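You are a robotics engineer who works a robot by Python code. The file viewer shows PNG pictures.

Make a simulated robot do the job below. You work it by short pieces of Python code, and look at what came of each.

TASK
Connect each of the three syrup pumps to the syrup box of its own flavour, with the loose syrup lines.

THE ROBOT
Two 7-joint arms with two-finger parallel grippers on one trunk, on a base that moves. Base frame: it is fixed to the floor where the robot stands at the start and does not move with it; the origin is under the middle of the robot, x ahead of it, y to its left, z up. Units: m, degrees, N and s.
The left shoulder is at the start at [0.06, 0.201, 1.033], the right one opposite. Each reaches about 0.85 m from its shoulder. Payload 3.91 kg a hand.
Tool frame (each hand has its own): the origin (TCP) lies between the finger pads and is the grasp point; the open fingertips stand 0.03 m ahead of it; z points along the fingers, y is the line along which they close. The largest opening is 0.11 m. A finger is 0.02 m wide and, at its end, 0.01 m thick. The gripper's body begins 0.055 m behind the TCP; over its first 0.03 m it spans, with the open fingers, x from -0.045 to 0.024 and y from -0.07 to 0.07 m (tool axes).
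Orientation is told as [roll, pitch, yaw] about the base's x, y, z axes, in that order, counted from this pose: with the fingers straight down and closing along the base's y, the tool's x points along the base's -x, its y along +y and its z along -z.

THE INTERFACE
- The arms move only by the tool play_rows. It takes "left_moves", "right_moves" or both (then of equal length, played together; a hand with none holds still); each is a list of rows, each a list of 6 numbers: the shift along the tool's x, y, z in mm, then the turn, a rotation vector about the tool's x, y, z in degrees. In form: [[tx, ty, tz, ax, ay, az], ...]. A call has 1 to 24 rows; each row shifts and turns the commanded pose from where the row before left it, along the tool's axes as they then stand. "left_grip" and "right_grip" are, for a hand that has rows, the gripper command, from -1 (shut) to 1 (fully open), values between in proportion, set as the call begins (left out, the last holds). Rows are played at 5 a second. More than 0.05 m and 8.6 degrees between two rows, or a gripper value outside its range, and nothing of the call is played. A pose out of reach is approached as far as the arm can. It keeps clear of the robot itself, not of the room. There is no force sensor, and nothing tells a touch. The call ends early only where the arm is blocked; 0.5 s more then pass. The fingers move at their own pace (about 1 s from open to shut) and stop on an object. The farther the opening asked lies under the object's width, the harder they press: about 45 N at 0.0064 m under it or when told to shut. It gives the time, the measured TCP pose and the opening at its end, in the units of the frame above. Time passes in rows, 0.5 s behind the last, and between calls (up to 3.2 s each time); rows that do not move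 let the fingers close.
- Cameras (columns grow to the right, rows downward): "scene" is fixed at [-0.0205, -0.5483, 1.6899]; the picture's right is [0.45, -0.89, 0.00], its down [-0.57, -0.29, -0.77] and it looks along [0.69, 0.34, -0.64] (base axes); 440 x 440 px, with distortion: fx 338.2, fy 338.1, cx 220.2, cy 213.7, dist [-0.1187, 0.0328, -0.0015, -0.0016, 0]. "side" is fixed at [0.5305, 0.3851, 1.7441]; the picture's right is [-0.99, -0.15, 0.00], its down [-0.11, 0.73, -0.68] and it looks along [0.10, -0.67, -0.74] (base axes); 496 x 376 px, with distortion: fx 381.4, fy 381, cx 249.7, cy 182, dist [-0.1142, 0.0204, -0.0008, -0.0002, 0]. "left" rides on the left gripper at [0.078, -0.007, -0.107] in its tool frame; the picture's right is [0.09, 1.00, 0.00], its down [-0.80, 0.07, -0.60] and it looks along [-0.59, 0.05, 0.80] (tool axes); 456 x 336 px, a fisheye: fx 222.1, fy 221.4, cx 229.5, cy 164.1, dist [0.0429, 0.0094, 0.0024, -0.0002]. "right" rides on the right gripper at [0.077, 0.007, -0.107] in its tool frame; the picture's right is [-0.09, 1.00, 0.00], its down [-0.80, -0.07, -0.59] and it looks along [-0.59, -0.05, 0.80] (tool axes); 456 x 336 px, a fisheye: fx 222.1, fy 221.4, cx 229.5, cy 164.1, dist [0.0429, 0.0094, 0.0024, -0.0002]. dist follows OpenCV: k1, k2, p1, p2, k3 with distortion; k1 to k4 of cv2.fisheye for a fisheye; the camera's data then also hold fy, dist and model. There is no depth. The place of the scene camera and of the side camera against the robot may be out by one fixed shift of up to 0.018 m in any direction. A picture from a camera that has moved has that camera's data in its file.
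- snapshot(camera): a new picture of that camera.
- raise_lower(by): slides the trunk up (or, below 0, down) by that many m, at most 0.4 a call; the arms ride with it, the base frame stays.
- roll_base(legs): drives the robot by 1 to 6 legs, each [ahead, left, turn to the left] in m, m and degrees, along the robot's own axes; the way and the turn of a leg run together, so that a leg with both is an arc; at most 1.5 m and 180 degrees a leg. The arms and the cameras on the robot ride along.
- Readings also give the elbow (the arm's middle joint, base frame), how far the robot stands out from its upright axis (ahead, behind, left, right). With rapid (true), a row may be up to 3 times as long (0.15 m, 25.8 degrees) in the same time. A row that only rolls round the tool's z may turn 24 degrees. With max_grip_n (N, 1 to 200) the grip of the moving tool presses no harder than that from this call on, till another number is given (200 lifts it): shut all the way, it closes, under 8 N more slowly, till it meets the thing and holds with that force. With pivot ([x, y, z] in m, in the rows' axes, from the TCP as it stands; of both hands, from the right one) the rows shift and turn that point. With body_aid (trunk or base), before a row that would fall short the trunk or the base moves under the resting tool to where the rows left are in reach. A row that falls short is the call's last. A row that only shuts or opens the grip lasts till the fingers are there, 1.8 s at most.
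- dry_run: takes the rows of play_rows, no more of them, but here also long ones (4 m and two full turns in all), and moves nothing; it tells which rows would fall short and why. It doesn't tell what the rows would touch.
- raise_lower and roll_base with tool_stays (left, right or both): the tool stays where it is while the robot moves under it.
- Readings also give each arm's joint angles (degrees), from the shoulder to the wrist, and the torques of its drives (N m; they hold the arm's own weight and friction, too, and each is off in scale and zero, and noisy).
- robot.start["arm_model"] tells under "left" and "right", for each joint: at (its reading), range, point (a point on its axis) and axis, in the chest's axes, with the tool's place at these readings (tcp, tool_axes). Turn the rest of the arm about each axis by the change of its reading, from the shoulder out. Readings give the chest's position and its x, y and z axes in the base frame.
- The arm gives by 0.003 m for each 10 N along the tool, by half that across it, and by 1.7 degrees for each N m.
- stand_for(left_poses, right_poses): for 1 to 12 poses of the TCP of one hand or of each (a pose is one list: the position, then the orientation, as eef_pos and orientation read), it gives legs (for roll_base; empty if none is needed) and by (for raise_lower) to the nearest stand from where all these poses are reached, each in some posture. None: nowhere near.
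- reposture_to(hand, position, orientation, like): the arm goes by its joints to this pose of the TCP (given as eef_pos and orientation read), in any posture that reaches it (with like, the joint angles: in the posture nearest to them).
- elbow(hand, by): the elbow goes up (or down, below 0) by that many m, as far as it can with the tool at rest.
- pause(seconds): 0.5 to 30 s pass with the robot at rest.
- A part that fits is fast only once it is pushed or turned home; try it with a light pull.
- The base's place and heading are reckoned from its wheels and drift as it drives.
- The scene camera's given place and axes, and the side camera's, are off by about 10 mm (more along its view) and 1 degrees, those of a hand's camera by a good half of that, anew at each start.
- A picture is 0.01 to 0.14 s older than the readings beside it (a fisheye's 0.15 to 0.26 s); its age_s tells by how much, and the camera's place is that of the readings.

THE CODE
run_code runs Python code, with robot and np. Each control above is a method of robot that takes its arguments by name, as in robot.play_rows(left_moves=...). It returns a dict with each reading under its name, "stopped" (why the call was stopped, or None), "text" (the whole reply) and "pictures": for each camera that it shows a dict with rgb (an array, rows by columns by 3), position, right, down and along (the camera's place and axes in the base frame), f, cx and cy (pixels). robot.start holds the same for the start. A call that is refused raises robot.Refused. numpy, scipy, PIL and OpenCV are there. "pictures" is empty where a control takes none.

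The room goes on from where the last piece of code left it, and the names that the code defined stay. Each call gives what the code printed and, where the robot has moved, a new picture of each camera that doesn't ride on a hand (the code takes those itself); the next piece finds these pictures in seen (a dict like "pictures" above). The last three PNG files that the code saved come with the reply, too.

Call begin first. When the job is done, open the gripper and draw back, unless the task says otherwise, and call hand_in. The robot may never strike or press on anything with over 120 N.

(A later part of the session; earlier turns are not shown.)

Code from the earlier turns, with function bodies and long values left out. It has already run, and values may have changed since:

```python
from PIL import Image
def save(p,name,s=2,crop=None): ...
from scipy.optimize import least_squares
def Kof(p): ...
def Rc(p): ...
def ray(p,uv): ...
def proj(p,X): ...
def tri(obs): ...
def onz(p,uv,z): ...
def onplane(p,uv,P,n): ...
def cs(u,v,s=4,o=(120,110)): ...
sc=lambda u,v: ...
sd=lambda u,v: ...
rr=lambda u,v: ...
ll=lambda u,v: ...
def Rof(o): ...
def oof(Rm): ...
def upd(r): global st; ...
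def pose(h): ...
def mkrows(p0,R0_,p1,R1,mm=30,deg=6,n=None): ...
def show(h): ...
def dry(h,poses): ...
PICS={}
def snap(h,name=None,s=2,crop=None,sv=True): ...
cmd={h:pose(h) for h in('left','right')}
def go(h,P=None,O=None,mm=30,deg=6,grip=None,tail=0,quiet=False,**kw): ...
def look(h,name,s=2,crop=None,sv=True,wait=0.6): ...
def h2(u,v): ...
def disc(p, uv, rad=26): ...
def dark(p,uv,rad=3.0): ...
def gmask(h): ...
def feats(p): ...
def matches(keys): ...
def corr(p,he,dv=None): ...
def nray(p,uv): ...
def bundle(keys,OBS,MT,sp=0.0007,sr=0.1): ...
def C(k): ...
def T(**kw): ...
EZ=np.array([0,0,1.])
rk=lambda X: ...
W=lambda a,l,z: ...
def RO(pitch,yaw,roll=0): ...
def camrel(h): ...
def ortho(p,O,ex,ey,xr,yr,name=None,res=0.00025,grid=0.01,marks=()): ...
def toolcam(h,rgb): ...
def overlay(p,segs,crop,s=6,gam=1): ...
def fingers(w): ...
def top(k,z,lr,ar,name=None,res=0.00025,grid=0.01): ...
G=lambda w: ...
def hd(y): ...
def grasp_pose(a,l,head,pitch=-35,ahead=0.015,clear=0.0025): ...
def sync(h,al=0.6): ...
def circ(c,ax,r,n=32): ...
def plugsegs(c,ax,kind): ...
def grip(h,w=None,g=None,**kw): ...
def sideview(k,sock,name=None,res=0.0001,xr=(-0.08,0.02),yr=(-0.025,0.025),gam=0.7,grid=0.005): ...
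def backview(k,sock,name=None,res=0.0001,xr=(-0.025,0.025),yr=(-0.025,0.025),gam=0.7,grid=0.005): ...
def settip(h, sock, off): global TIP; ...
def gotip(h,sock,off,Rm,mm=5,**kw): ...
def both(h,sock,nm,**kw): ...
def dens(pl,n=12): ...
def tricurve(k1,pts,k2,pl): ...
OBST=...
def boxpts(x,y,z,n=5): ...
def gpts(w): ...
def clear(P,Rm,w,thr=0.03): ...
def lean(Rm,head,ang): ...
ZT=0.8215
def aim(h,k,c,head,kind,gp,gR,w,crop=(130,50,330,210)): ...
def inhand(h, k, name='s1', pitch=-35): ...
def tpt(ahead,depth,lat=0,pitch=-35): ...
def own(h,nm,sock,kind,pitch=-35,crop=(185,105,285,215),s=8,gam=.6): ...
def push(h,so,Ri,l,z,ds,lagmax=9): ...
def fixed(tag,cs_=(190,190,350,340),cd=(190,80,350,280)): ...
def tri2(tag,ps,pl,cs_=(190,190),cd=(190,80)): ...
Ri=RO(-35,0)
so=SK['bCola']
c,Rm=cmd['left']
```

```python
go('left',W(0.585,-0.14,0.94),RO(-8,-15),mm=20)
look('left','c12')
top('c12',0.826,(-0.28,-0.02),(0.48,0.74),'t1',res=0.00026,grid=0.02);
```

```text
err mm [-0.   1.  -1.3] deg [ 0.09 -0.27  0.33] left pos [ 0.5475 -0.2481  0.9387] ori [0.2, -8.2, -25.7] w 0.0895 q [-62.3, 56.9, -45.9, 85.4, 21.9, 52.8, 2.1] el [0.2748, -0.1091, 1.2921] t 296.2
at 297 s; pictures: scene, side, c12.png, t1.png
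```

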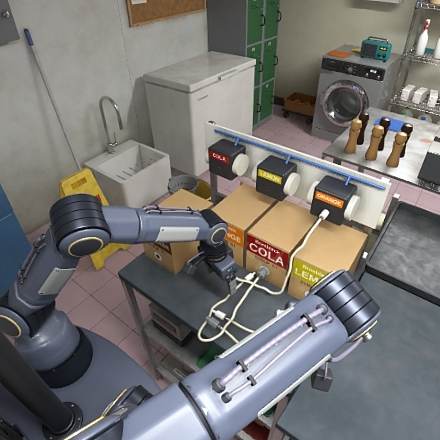

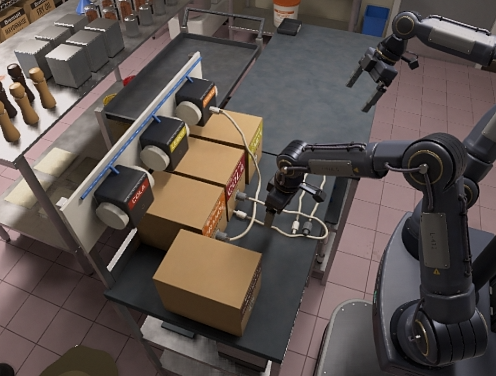

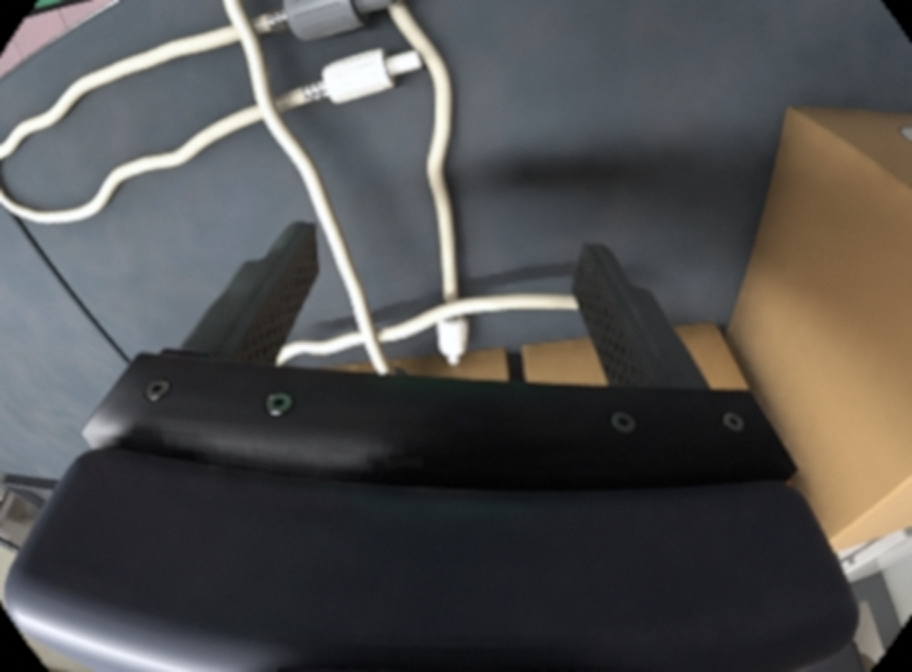

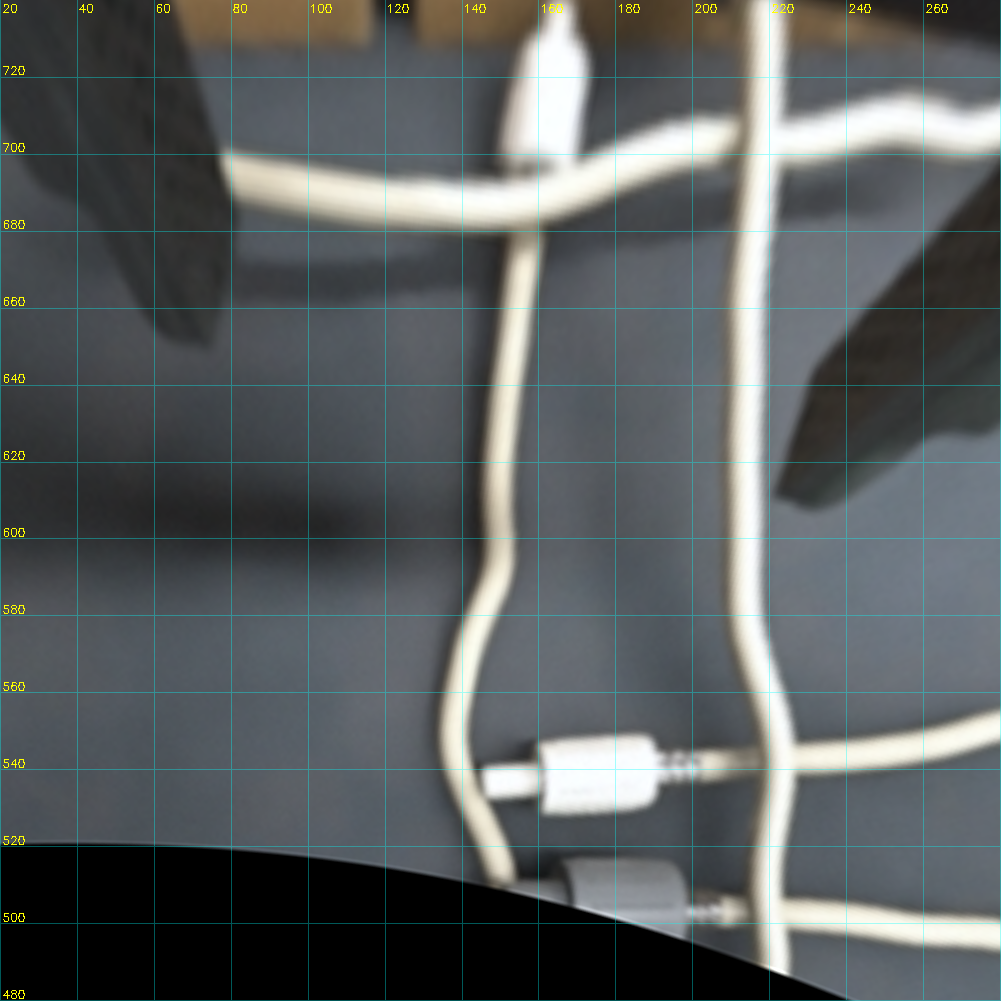

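```python
Rp=RO(-3,-6);Pp=W(0.630,-0.151,ZT+0.0015+0.0305)
print(clear(Pp,Rp,0.026))
go('left',Pp+[0,0,0.04],Rp,mm=12,grip=G(0.026));sync('left',0.5)
go('left',Pp+[0,0,0.015],Rp,mm=8,quiet=True)
go('left',Pp,Rp,mm=5)
look('left','c13',sv=False)
grip('left',g=-1,max_grip_n=25)
look('left','c14',sv=False)
cr=(160,70,310,200)
Image.fromarray(np.hstack([overlay(C(k),[],cr,4,.8) for k in('c13','c14')])).save('z.png')
```

```text
[('finger', 'table', 1.5)]
err mm [-0.4  0.4 -0.1] deg [-0.03 -0.1  -0.1 ] left pos [ 0.5892 -0.268   0.8934] ori [0.0, -3.1, -17.1] w 0.026 q [-53.2, 67.8, -44.0, 70.2, 24.9, 60.3, 9.6] el [0.3275, -0.1394, 1.2401] t 298.5
err mm [2.  0.2 0.4] deg [-0.15 -0.16 -0.01] left pos [ 0.5916 -0.2682  0.8539] ori [-0.1, -3.2, -17.0] w 0.026 q [-51.8, 71.7, -43.1, 71.0, 27.1, 55.9, 8.3] el [0.3379, -0.1496, 1.2212] t 300.7
left pos [ 0.5913 -0.2679  0.8537] ori [-0.1, -3.1, -16.9] w 0.0066 q [-51.8, 71.5, -43.0, 71.2, 27.1, 55.6, 8.2] el [0.3369, -0.151, 1.2198] t 302.9
at 304 s; pictures: scene, side, z.png
```

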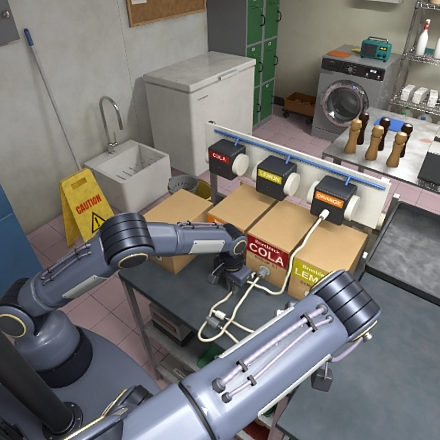

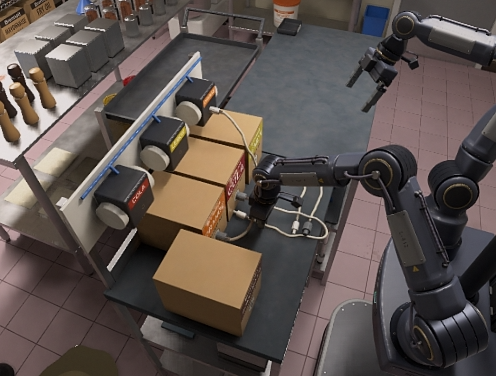

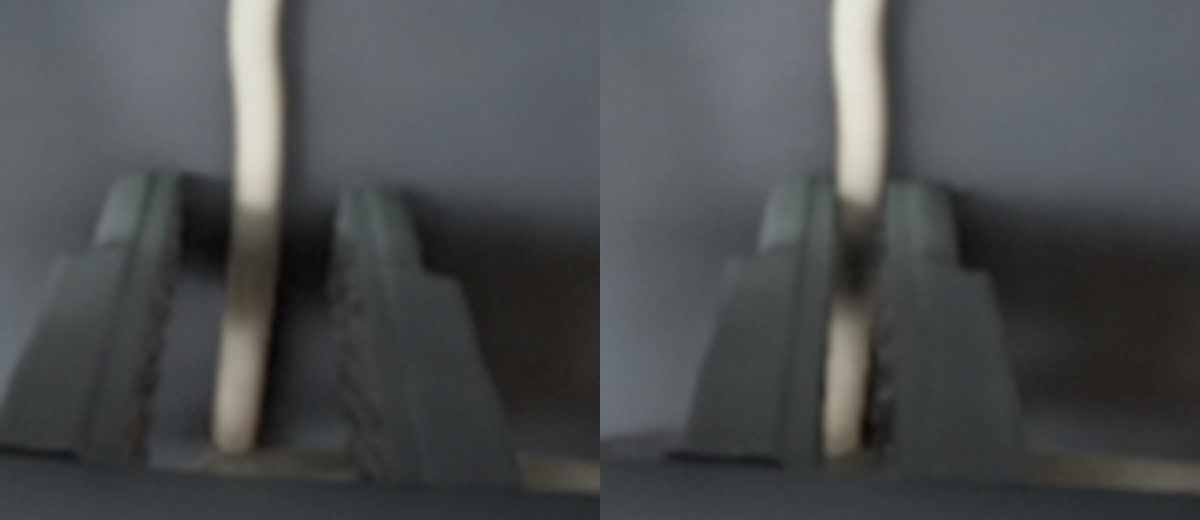

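```python
z0=Pp[2]+0.003
go('left',W(0.60,-0.13,z0),RO(-3,-14),mm=8,quiet=True)
go('left',W(0.55,-0.09,z0+0.003),RO(-3,-28),mm=8,deg=3)
look('right','c15r')
fixed('c15',(170,220,330,370),(200,130,360,290))
```

```text
err mm [2.6 0.6 1. ] deg [0.2  0.09 0.31] left pos [ 0.5253 -0.1927  0.8605] ori [0.1, -2.8, -38.7] w 0.0066 q [-54.7, 57.0, -39.1, 96.9, 21.3, 42.5, -16.1] el [0.3098, -0.0968, 1.2847] t 307.2
at 308 s; pictures: scene, side, c15r.png, c15scene.png, c15side.png
```

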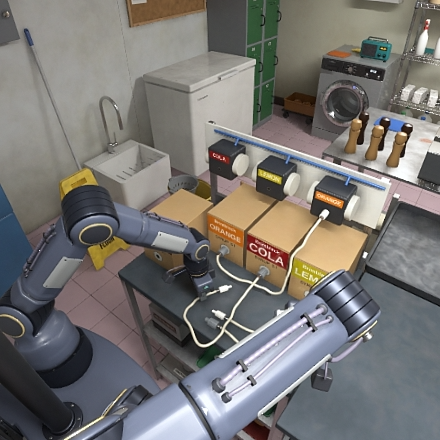

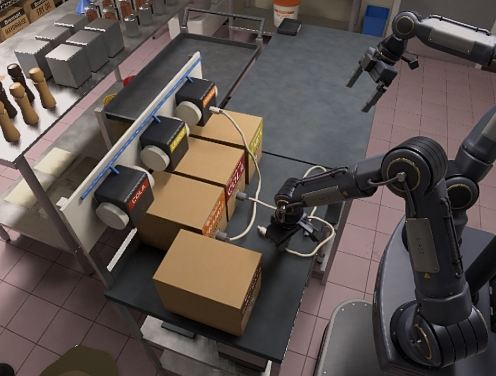

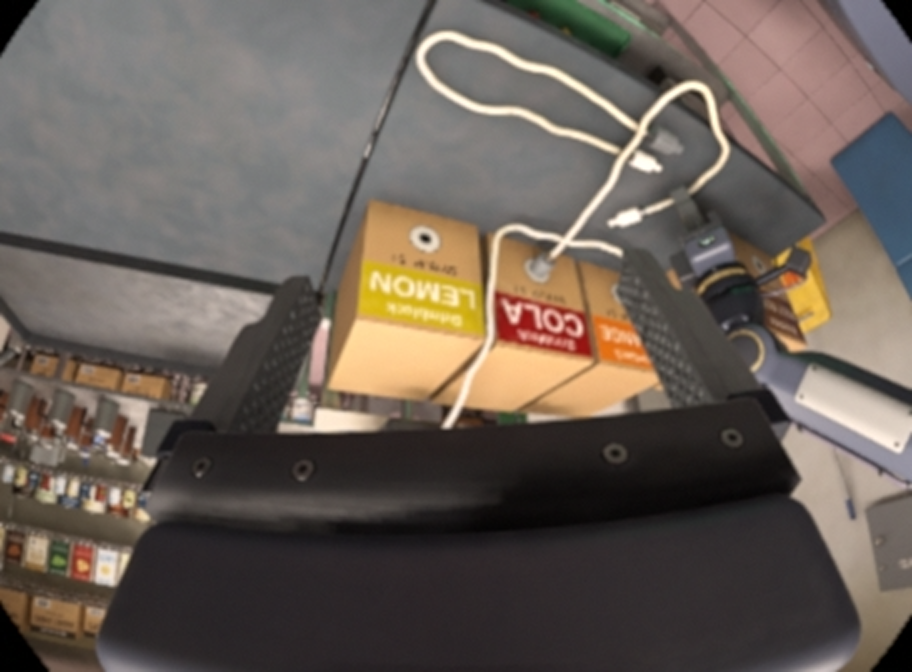

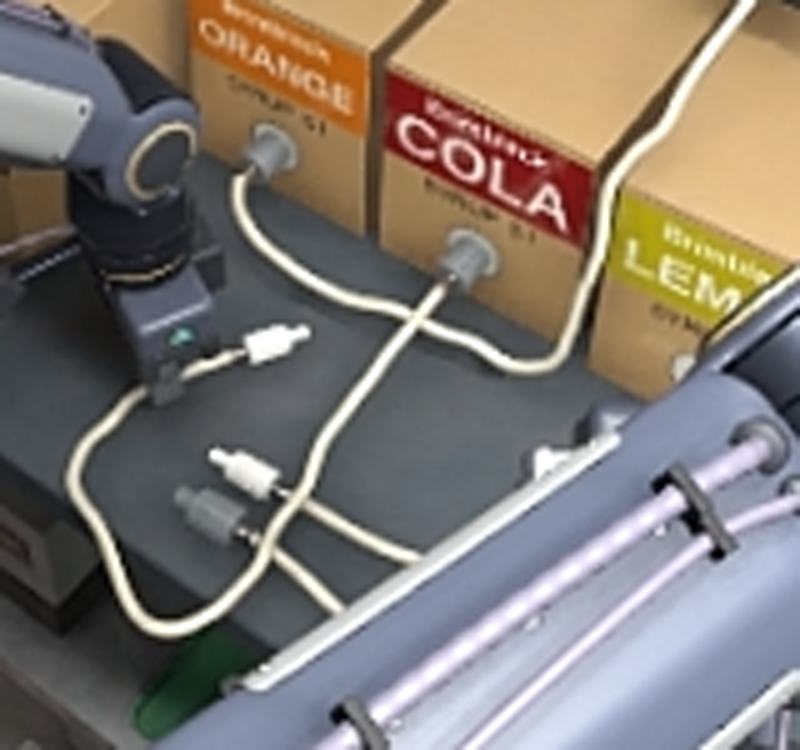

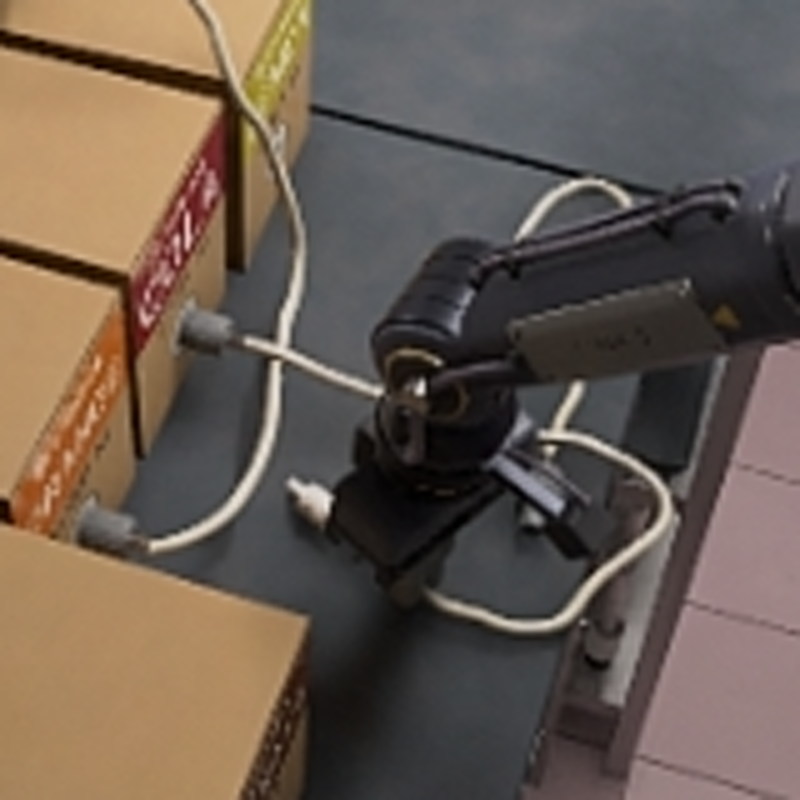

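```python
go('left',W(0.55,-0.09,z0+0.06),RO(-3,-24),mm=10,quiet=True)
go('left',W(0.625,-0.10,z0+0.06),RO(-3,-2),mm=10,deg=3,quiet=True)
go('left',W(0.627,-0.10,z0+0.025),RO(-3,-2),mm=8)
go('right',W(0.56,-0.33,1.02),RO(-35,55),mm=25)
look('right','c16r')
fixed('c16',(170,220,330,370),(200,130,360,290))
```

```text
err mm [1.4 0.9 0.2] deg [-0.1   0.02  0.09] left pos [ 0.5978 -0.2169  0.8817] ori [-0.1, -3.0, -12.9] w 0.0068 q [-51.7, 65.3, -46.5, 78.0, 27.0, 55.7, 6.2] el [0.3327, -0.1247, 1.2456] t 313.0
err mm [-1.1  1.6  2.5] deg [ 0.26 -0.03  0.02] right pos [ 0.4856 -0.4292  1.0225] ori [0.2, -35.2, 43.9] w 0.1098 q [-7.6, 11.0, -23.6, 105.7, 24.5, 50.3, -87.3] el [0.1439, -0.4259, 1.3478] t 316.0
at 317 s; pictures: scene, side, c16r.png, c16scene.png, c16side.png
```

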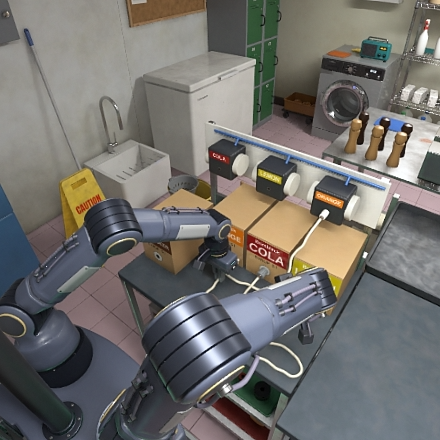

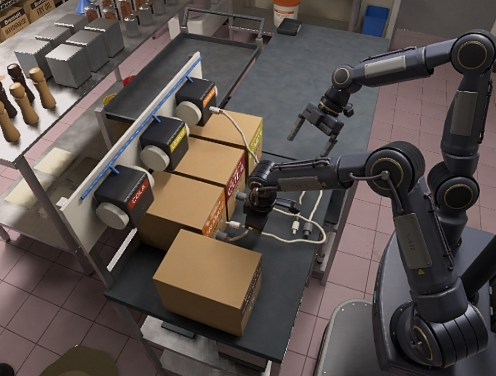

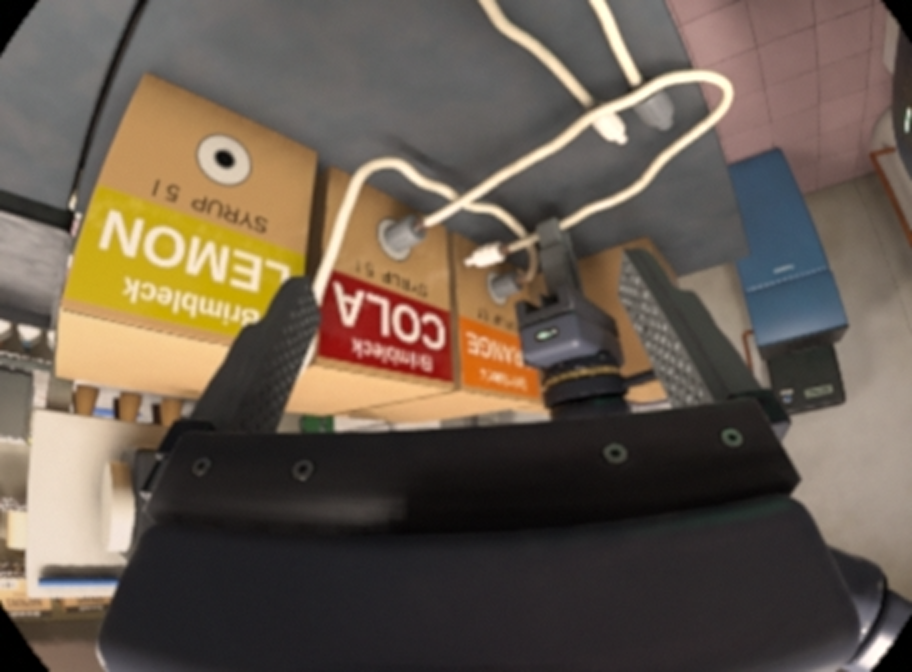

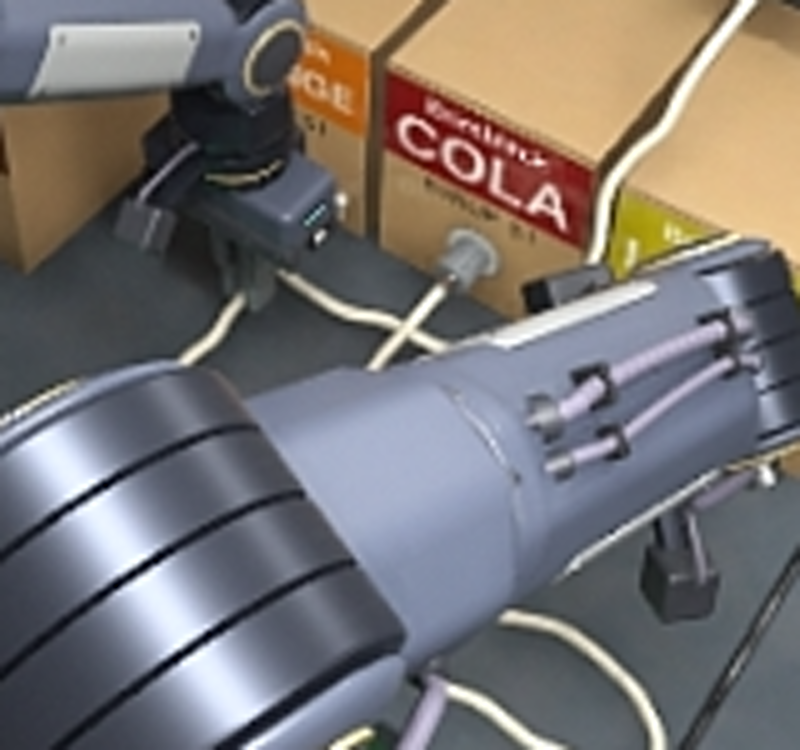

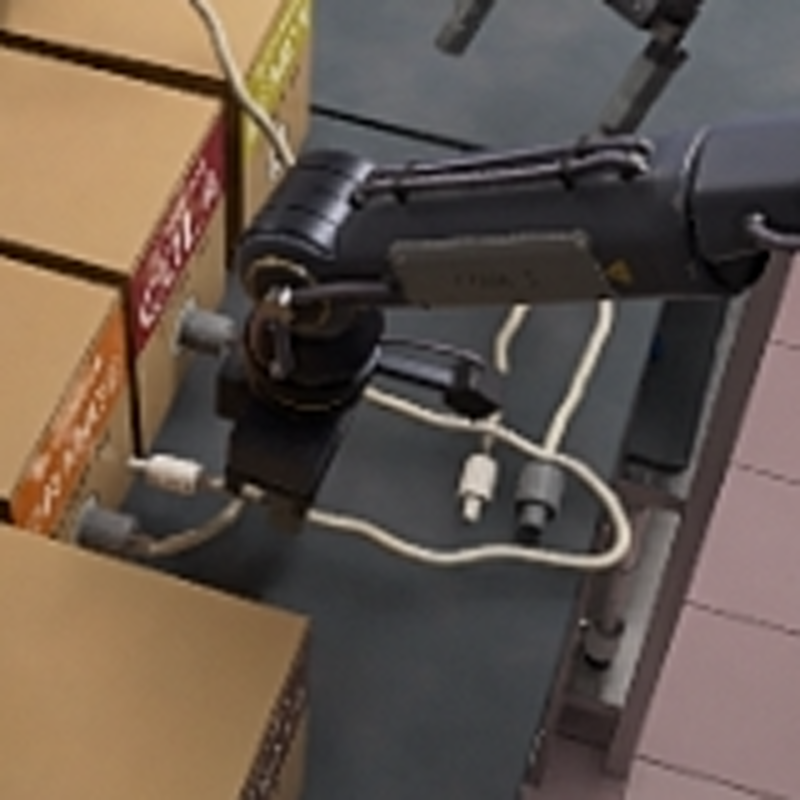

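```python
go('left',W(0.630,-0.10,z0+0.010),RO(-3,-2),mm=5)
grip('left',0.012,max_grip_n=200)
grip('left',0.03)
c,Rm=cmd['left']
go('left',c+[0,0,0.04],mm=8,quiet=True)
go('left',W(0.64,-0.10,0.95),RO(-22,-2),mm=12,grip=G(0.08))
look('left','c17',wait=1)
look('right','c17r',wait=0)
```

```text
err mm [ 1.4  0.4 -0.3] deg [-0.12 -0.07 -0.01] left pos [ 0.6007 -0.218   0.8662] ori [-0.1, -3.1, -13.0] w 0.0068 q [-50.7, 66.7, -45.6, 77.8, 27.4, 54.0, 5.9] el [0.337, -0.1305, 1.2409] t 317.9
left pos [ 0.6005 -0.2179  0.8658] ori [-0.1, -3.2, -12.8] w 0.0117 q [-50.6, 66.9, -45.6, 77.7, 27.4, 54.1, 6.0] el [0.3404, -0.1252, 1.2384] t 318.4
left pos [ 0.6008 -0.2178  0.8659] ori [0.0, -2.9, -12.8] w 0.0296 q [-50.6, 66.9, -45.6, 77.5, 27.4, 54.3, 6.1] el [0.3396, -0.1284, 1.2402] t 319.0
err mm [0.3 0.4 1.3] deg [-0.09  0.02  0.16] left pos [ 0.6095 -0.2199  0.9513] ori [-0.1, -22.0, -12.8] w 0.0801 q [-62.6, 57.0, -52.5, 88.3, 23.3, 39.3, 9.0] el [0.275, -0.1068, 1.2937] t 321.8
at 323 s; pictures: scene, side, c17.png, c17r.png
```

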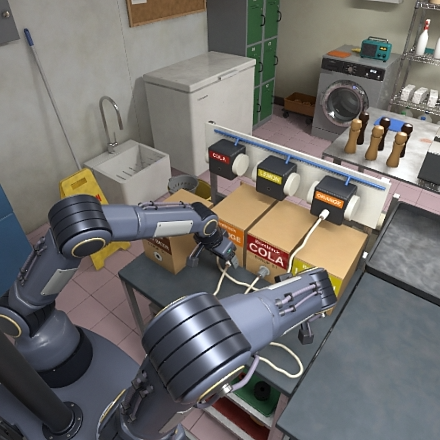

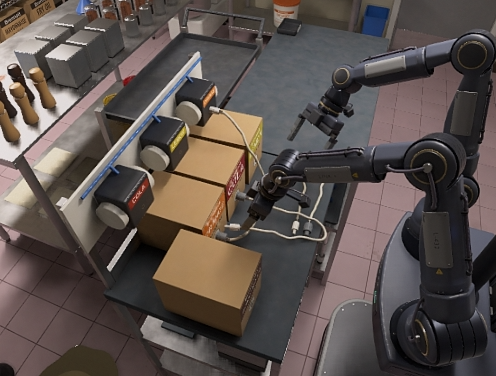

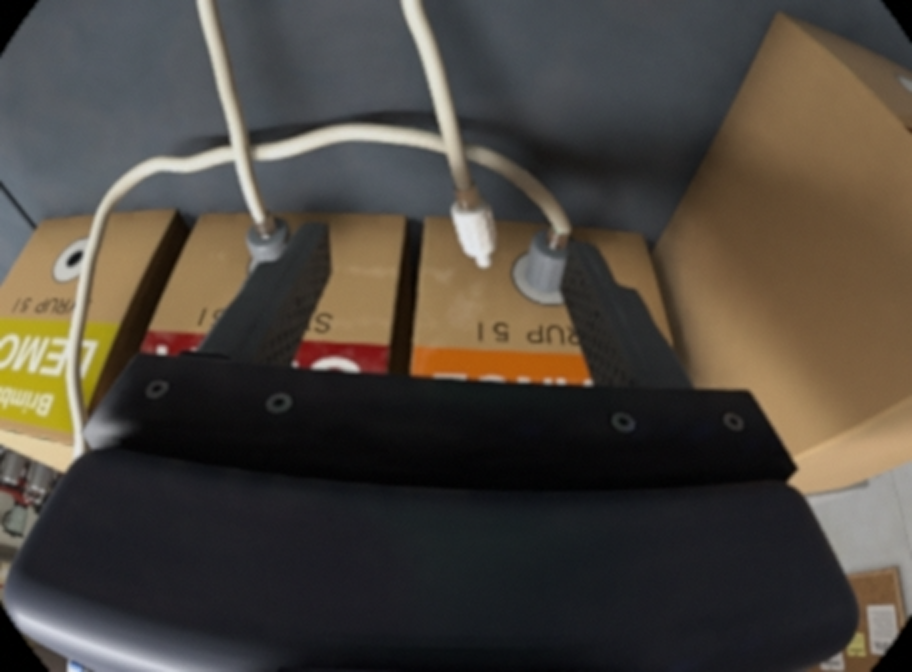

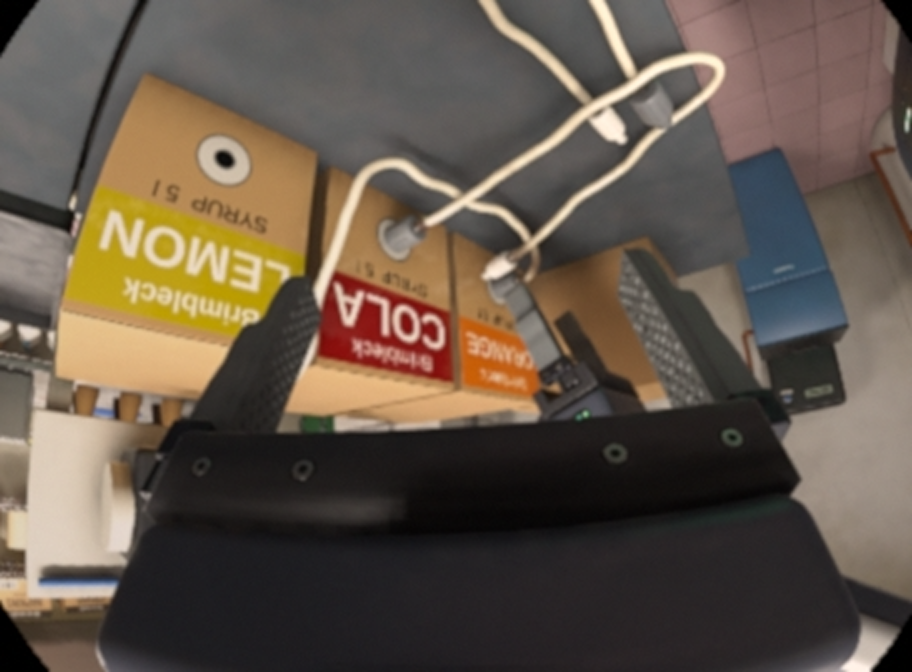

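```python
go('left',W(0.66,-0.085,0.935),RO(-30,8),mm=12,grip=G(0.06))
go('right',W(0.63,-0.22,0.97),RO(-42,65),mm=20,grip=G(0.11))
look('left','c18',sv=False);look('right','c18r',sv=False,wait=0)
def zoomat(k,X,half=35,s=8,segs=(),gam=.85):
    u=np.round(proj(C(k),X)).astype(int);cr=(max(u[0]-half,0),max(u[1]-half,0));cr=(cr[0],cr[1],cr[0]+2*half,cr[1]+2*half)
    print(k,'crop',cr);return overlay(C(k),list(segs),cr,s,gam),cr
X=T(c17=(473,228),c17r=(498,267));print(rk(X[0]),X[1])
(a,ca),(b,cb)=zoomat('c18',X[0]),zoomat('c18r',X[0])
Image.fromarray(np.hstack([a,b])).save('z.png');save(PICS['c18r'],'z2')
```

```text
err mm [ 2.2 -0.2  1.5] deg [-0.17  0.01 -0.  ] left pos [ 0.6339 -0.2096  0.9365] ori [-0.2, -30.0, -2.9] w 0.0603 q [-64.8, 62.8, -57.2, 90.2, 25.4, 30.6, 18.3] el [0.2686, -0.1392, 1.2703] t 323.7
err mm [-1.2  4.1 -0.6] deg [ 0.17  0.06 -0.07] right pos [ 0.5752 -0.3321  0.9694] ori [0.2, -42.1, 53.8] w 0.1098 q [-6.1, 29.3, -11.7, 99.2, 38.9, 42.7, -98.8] el [0.2454, -0.4248, 1.3157] t 325.7
[ 0.7    -0.0862  0.8665] [[-0.1, 1.7], [0.5, -0.7]]
c18 crop (np.int64(181), np.int64(64), np.int64(251), np.int64(134))
c18r crop (np.int64(191), np.int64(77), np.int64(261), np.int64(147))
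at 326 s; pictures: scene, side, z.png, z2.png
```

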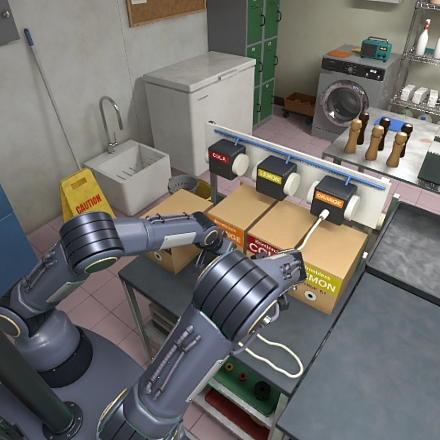

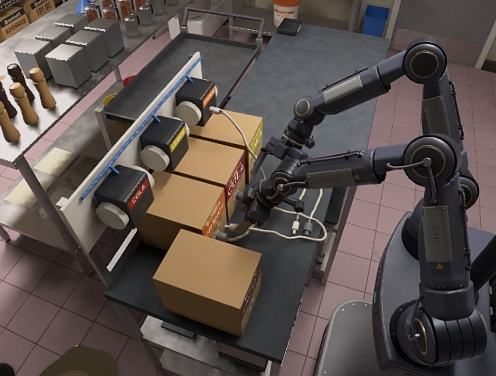

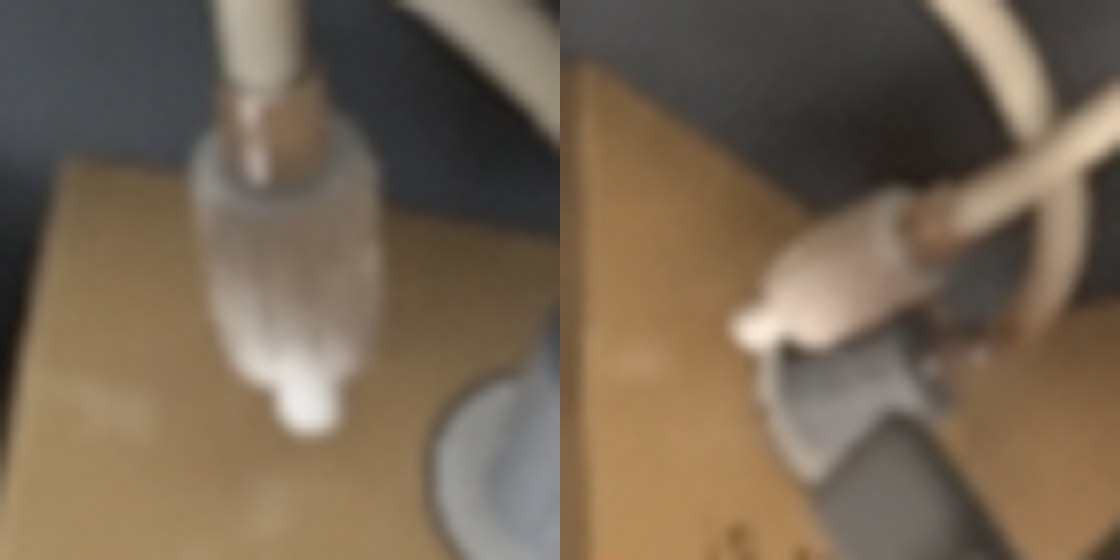

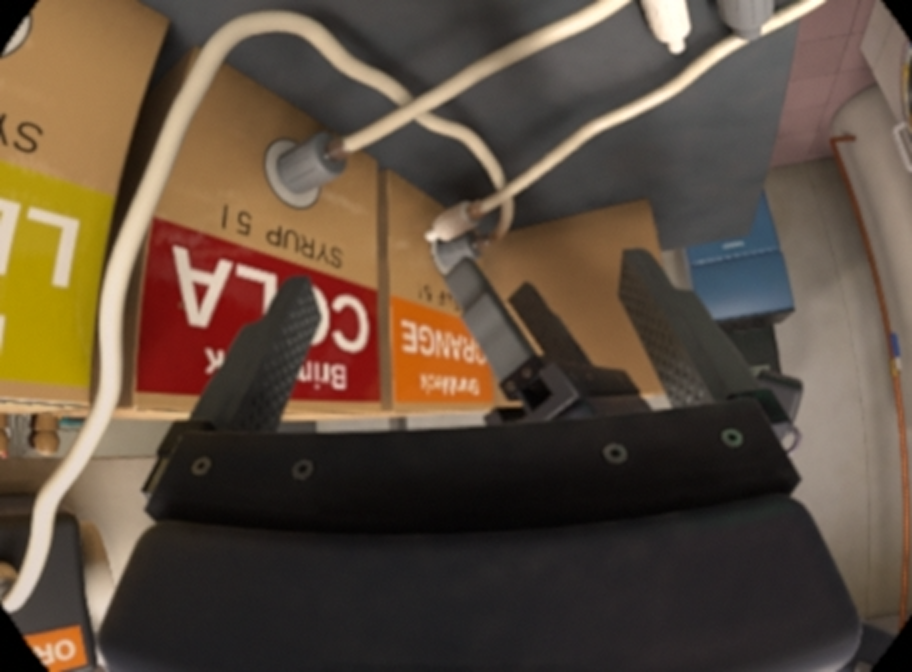

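```python
def fitplug(obs,c0,head=0):
    # obs: list of (picture key, distance along axis from the body's centre, pixel)
    def un(x): return x[:3],np.cos(x[4])*hd(np.degrees(x[3]))+np.sin(x[4])*EZ
    def f(x):
        c,ax=un(x);return np.ravel([proj(C(k),c+s*ax)-np.array(u) for k,s,u in obs])
    s=least_squares(f,np.r_[c0,np.radians(head),0]);c,ax=un(s.x)
    print('centre',rk(c),'head',np.degrees(s.x[3]),'pitch up',np.degrees(s.x[4]),'res',np.round(s.fun,1));return c,ax,np.degrees(s.x[3]),np.degrees(s.x[4])
pc,ax,ph,pp=fitplug([('c18',-.026,cs(265,82,8,ca[:2])),('c18',-.015,cs(285,170,8,ca[:2])),('c18',.03,cs(308,408,8,ca[:2])),
 ('c18r',-.026,cs(400,220,8,cb[:2])),('c18r',-.015,cs(352,245,8,cb[:2])),('c18r',.03,cs(192,332,8,cb[:2]))],X[0])
S=plugsegs(pc,ax,'w')
Image.fromarray(np.hstack([overlay(C('c18'),S,ca,8),overlay(C('c18r'),S,cb,8)])).save('z.png')
OBST['gOrange']=((0.69,0.74),(-0.055,-0.031),(0.854,0.878));OBST['gCola']=((0.69,0.74),(-0.211,-0.187),(0.854,0.878))
gR=RO(-35-pp,ph);gp=pc-gR@tpt(0.016,0.020)
print(clear(gp,gR,0.03),clear(gp,gR,0.018))
```

```text
centre [ 0.6978 -0.0855  0.8644] head 15.708772208080145 pitch up -0.625624413707602 res [ 0.1  1.  -0.9 -0.5  1.   1.   1.2 -0.5  1.  -0.7 -1.4 -1. ]
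[('finger', 'cola', 27.1), ('finger', 'orange', 19.3), ('finger', 'gOrange', 3.9)] [('finger', 'orange', 21.0), ('finger', 'gOrange', 8.9)]
at 326 s; pictures: z.png
```

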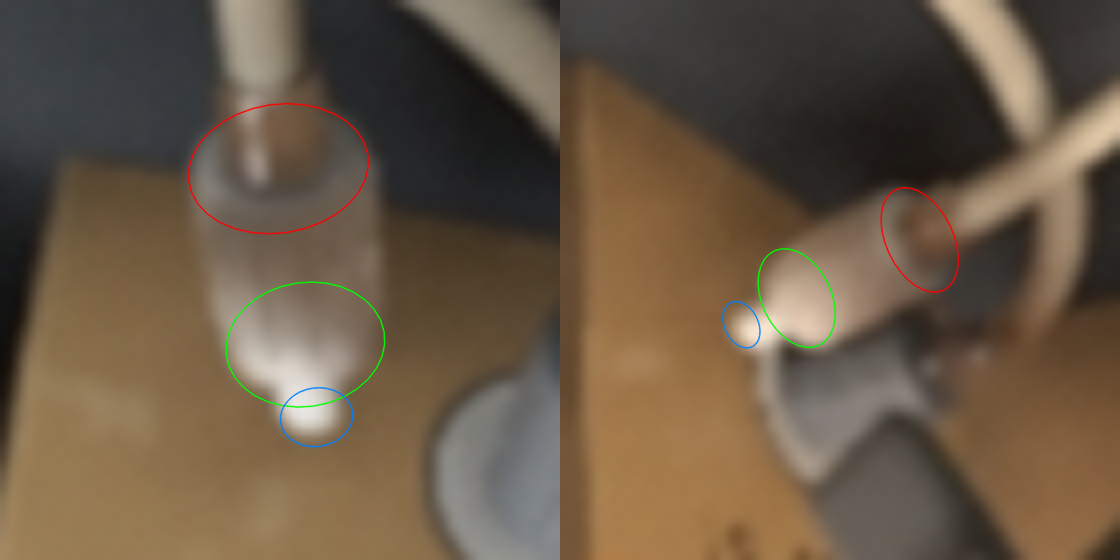

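```python
go('right',W(0.62,-0.25,0.965),RO(-45,62),mm=15,quiet=True)
gR=RO(-35,11);gp=pc-gR@tpt(0.015,0.019)
go('left',gp+[0,0,0.035],gR,mm=8,grip=G(0.03));sync('left',0.5)
go('left',gp+[0,0,0.018],gR,mm=6)
look('left','c19',sv=False)
Image.fromarray(overlay(C('c19'),plugsegs(pc,ax,'w')+[(gp+pts[-4:]@gR.T if len(pts)>3 else gp+pts@gR.T,(255,255,0)) for pts,_ in fingers(.03)],(150,50,330,190),6,.8)).save('z.png')
```

```text
err mm [ 0.1  1.8 -0.1] deg [ 0.08 -0.3   0.16] left pos [ 0.6538 -0.2153  0.9183] ori [0.1, -35.3, 0.1] w 0.0303 q [-64.8, 68.9, -58.8, 88.5, 26.9, 25.6, 23.2] el [0.2683, -0.1632, 1.247] t 328.8
err mm [-0.4 -0.  -0.8] deg [ 0.  -0.3  0.1] left pos [ 0.6533 -0.2171  0.9006] ori [0.0, -35.3, 0.1] w 0.0303 q [-64.1, 71.0, -58.1, 88.8, 29.5, 23.8, 21.9] el [0.2707, -0.1726, 1.2364] t 329.9
at 330 s; pictures: scene, side, z.png
```

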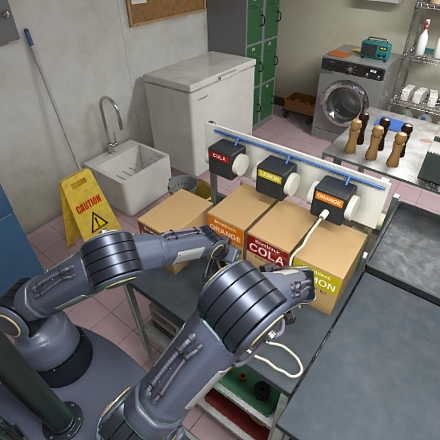

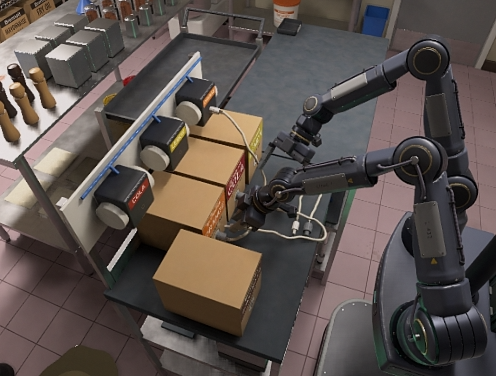

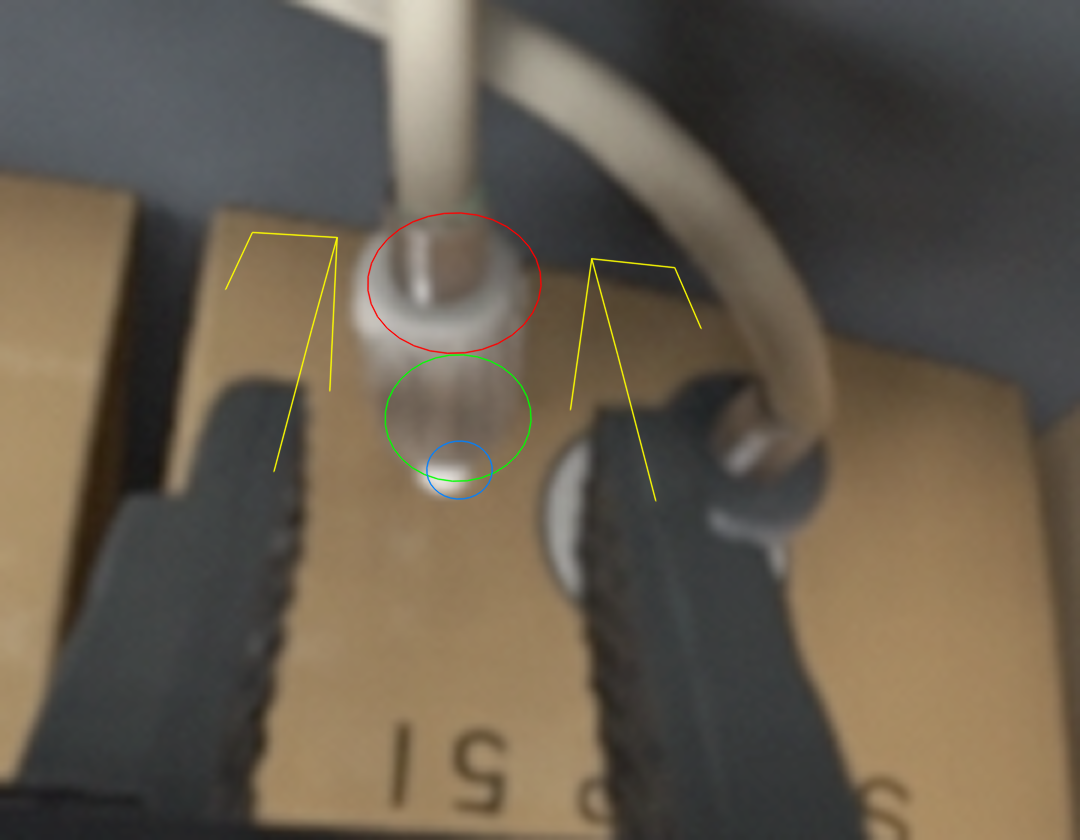

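```python
gp=gp-0.0015*hd(101)
go('left',gp+[0,0,0.012],gR,mm=5,quiet=True)
go('left',gp,gR,mm=4)
look('left','c20',sv=False)
grip('left',g=-1)
look('left','c21',sv=False)
go('left',gp+[0,0,0.035]-0.02*hd(11),gR,mm=8)
look('left','c22',sv=False)
cr=(170,80,300,190)
Image.fromarray(np.hstack([overlay(C(k),[],cr,3,.8) for k in('c20','c21','c22')])).save('z.png')
look('right','c22r',wait=0)
```

```text
err mm [ 1.1 -1.1  1.5] deg [ 0.  -0.3  0.1] left pos [ 0.6548 -0.2197  0.8849] ori [0.0, -35.3, 0.1] w 0.0303 q [-63.0, 72.8, -56.8, 88.4, 30.0, 22.1, 22.4] el [0.2801, -0.1771, 1.2266] t 332.3
left pos [ 0.6536 -0.2185  0.884 ] ori [0.1, -35.3, 0.1] w 0.0164 q [-63.0, 72.7, -56.8, 88.5, 30.0, 22.1, 22.4] el [0.2801, -0.1771, 1.2266] t 333.9
err mm [2.1 0.6 0.4] deg [ 0.08 -0.3   0.16] left pos [ 0.6358 -0.218   0.9188] ori [0.1, -35.3, 0.1] w 0.0164 q [-67.9, 69.0, -59.6, 91.6, 28.5, 25.1, 23.2] el [0.2531, -0.1659, 1.2467] t 336.1
at 337 s; pictures: scene, side, z.png, c22r.png
```

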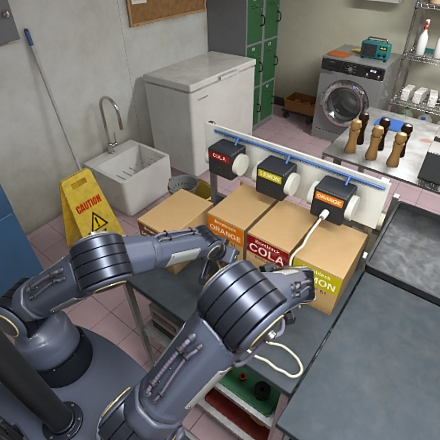

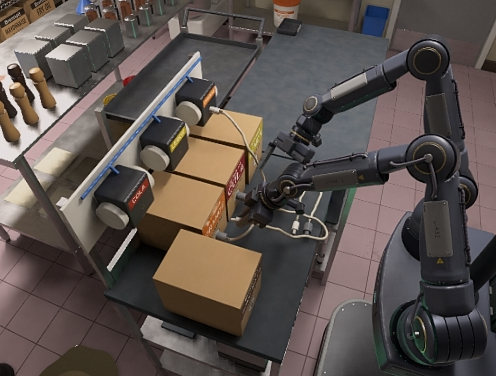

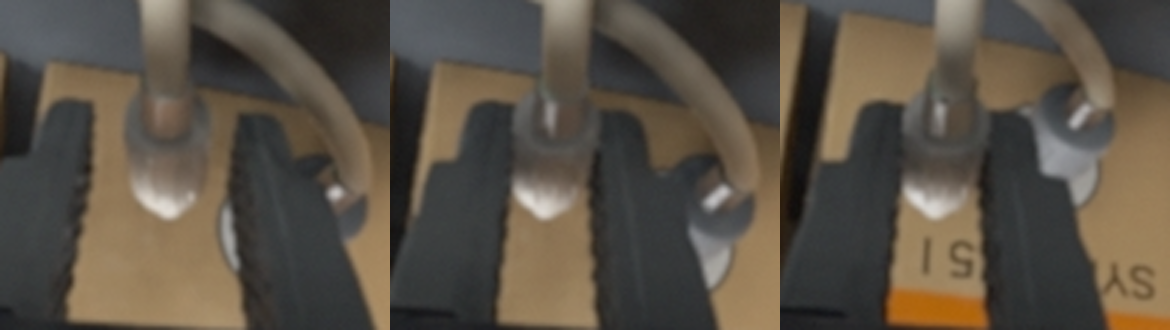

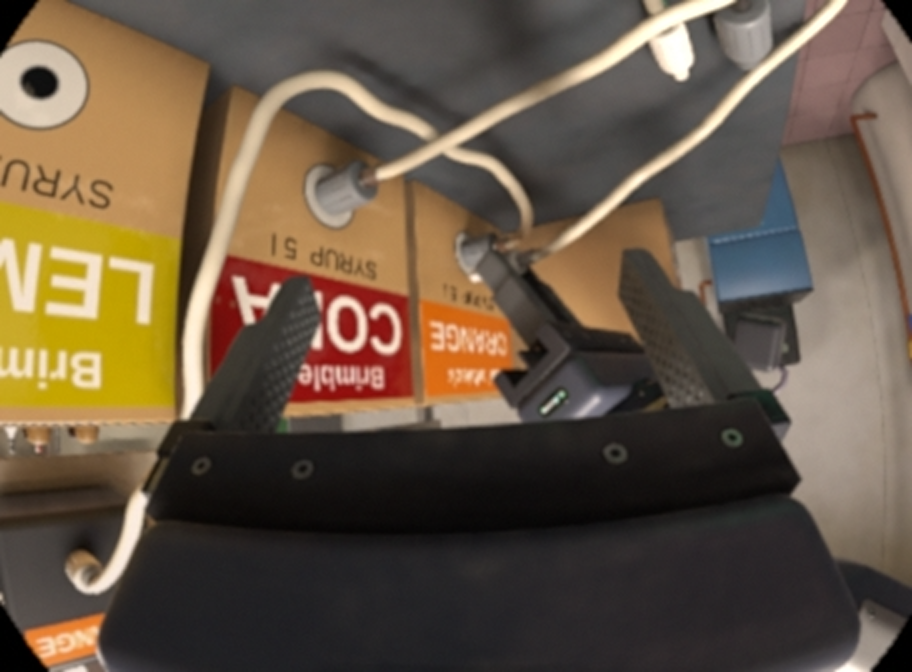

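```python
go('right',W(0.56,-0.30,1.12),RO(-50,62),mm=20,quiet=True,grip=G(0.012))
go('left',W(0.65,-0.08,1.05),RO(-35,5),mm=15,quiet=True)
go('left',W(0.68,-0.01,1.10),RO(-35,0),mm=15,quiet=True)
go('left',W(0.755,0.069,1.10),RO(-33,0),mm=12)
look('left','c23')
fixed('c23',(170,150,330,370),(130,130,360,290))
print(dry('right',[(W(0.62,-0.18,1.14),RO(-68,65)),(W(0.755,-0.035,1.13),RO(-68,65))]))
```

```text
err mm [0.7 0.9 0.1] deg [-0.3  -0.25  0.14] left pos [ 0.755  -0.0754  1.1001] ori [-0.3, -33.3, -10.7] w 0.0164 q [-44.6, 45.4, -58.5, 68.7, 21.8, 49.0, -7.2] el [0.3337, -0.0248, 1.3132] t 345.8
every row is in reach
at 348 s; pictures: scene, side, c23.png, c23scene.png, c23side.png
```

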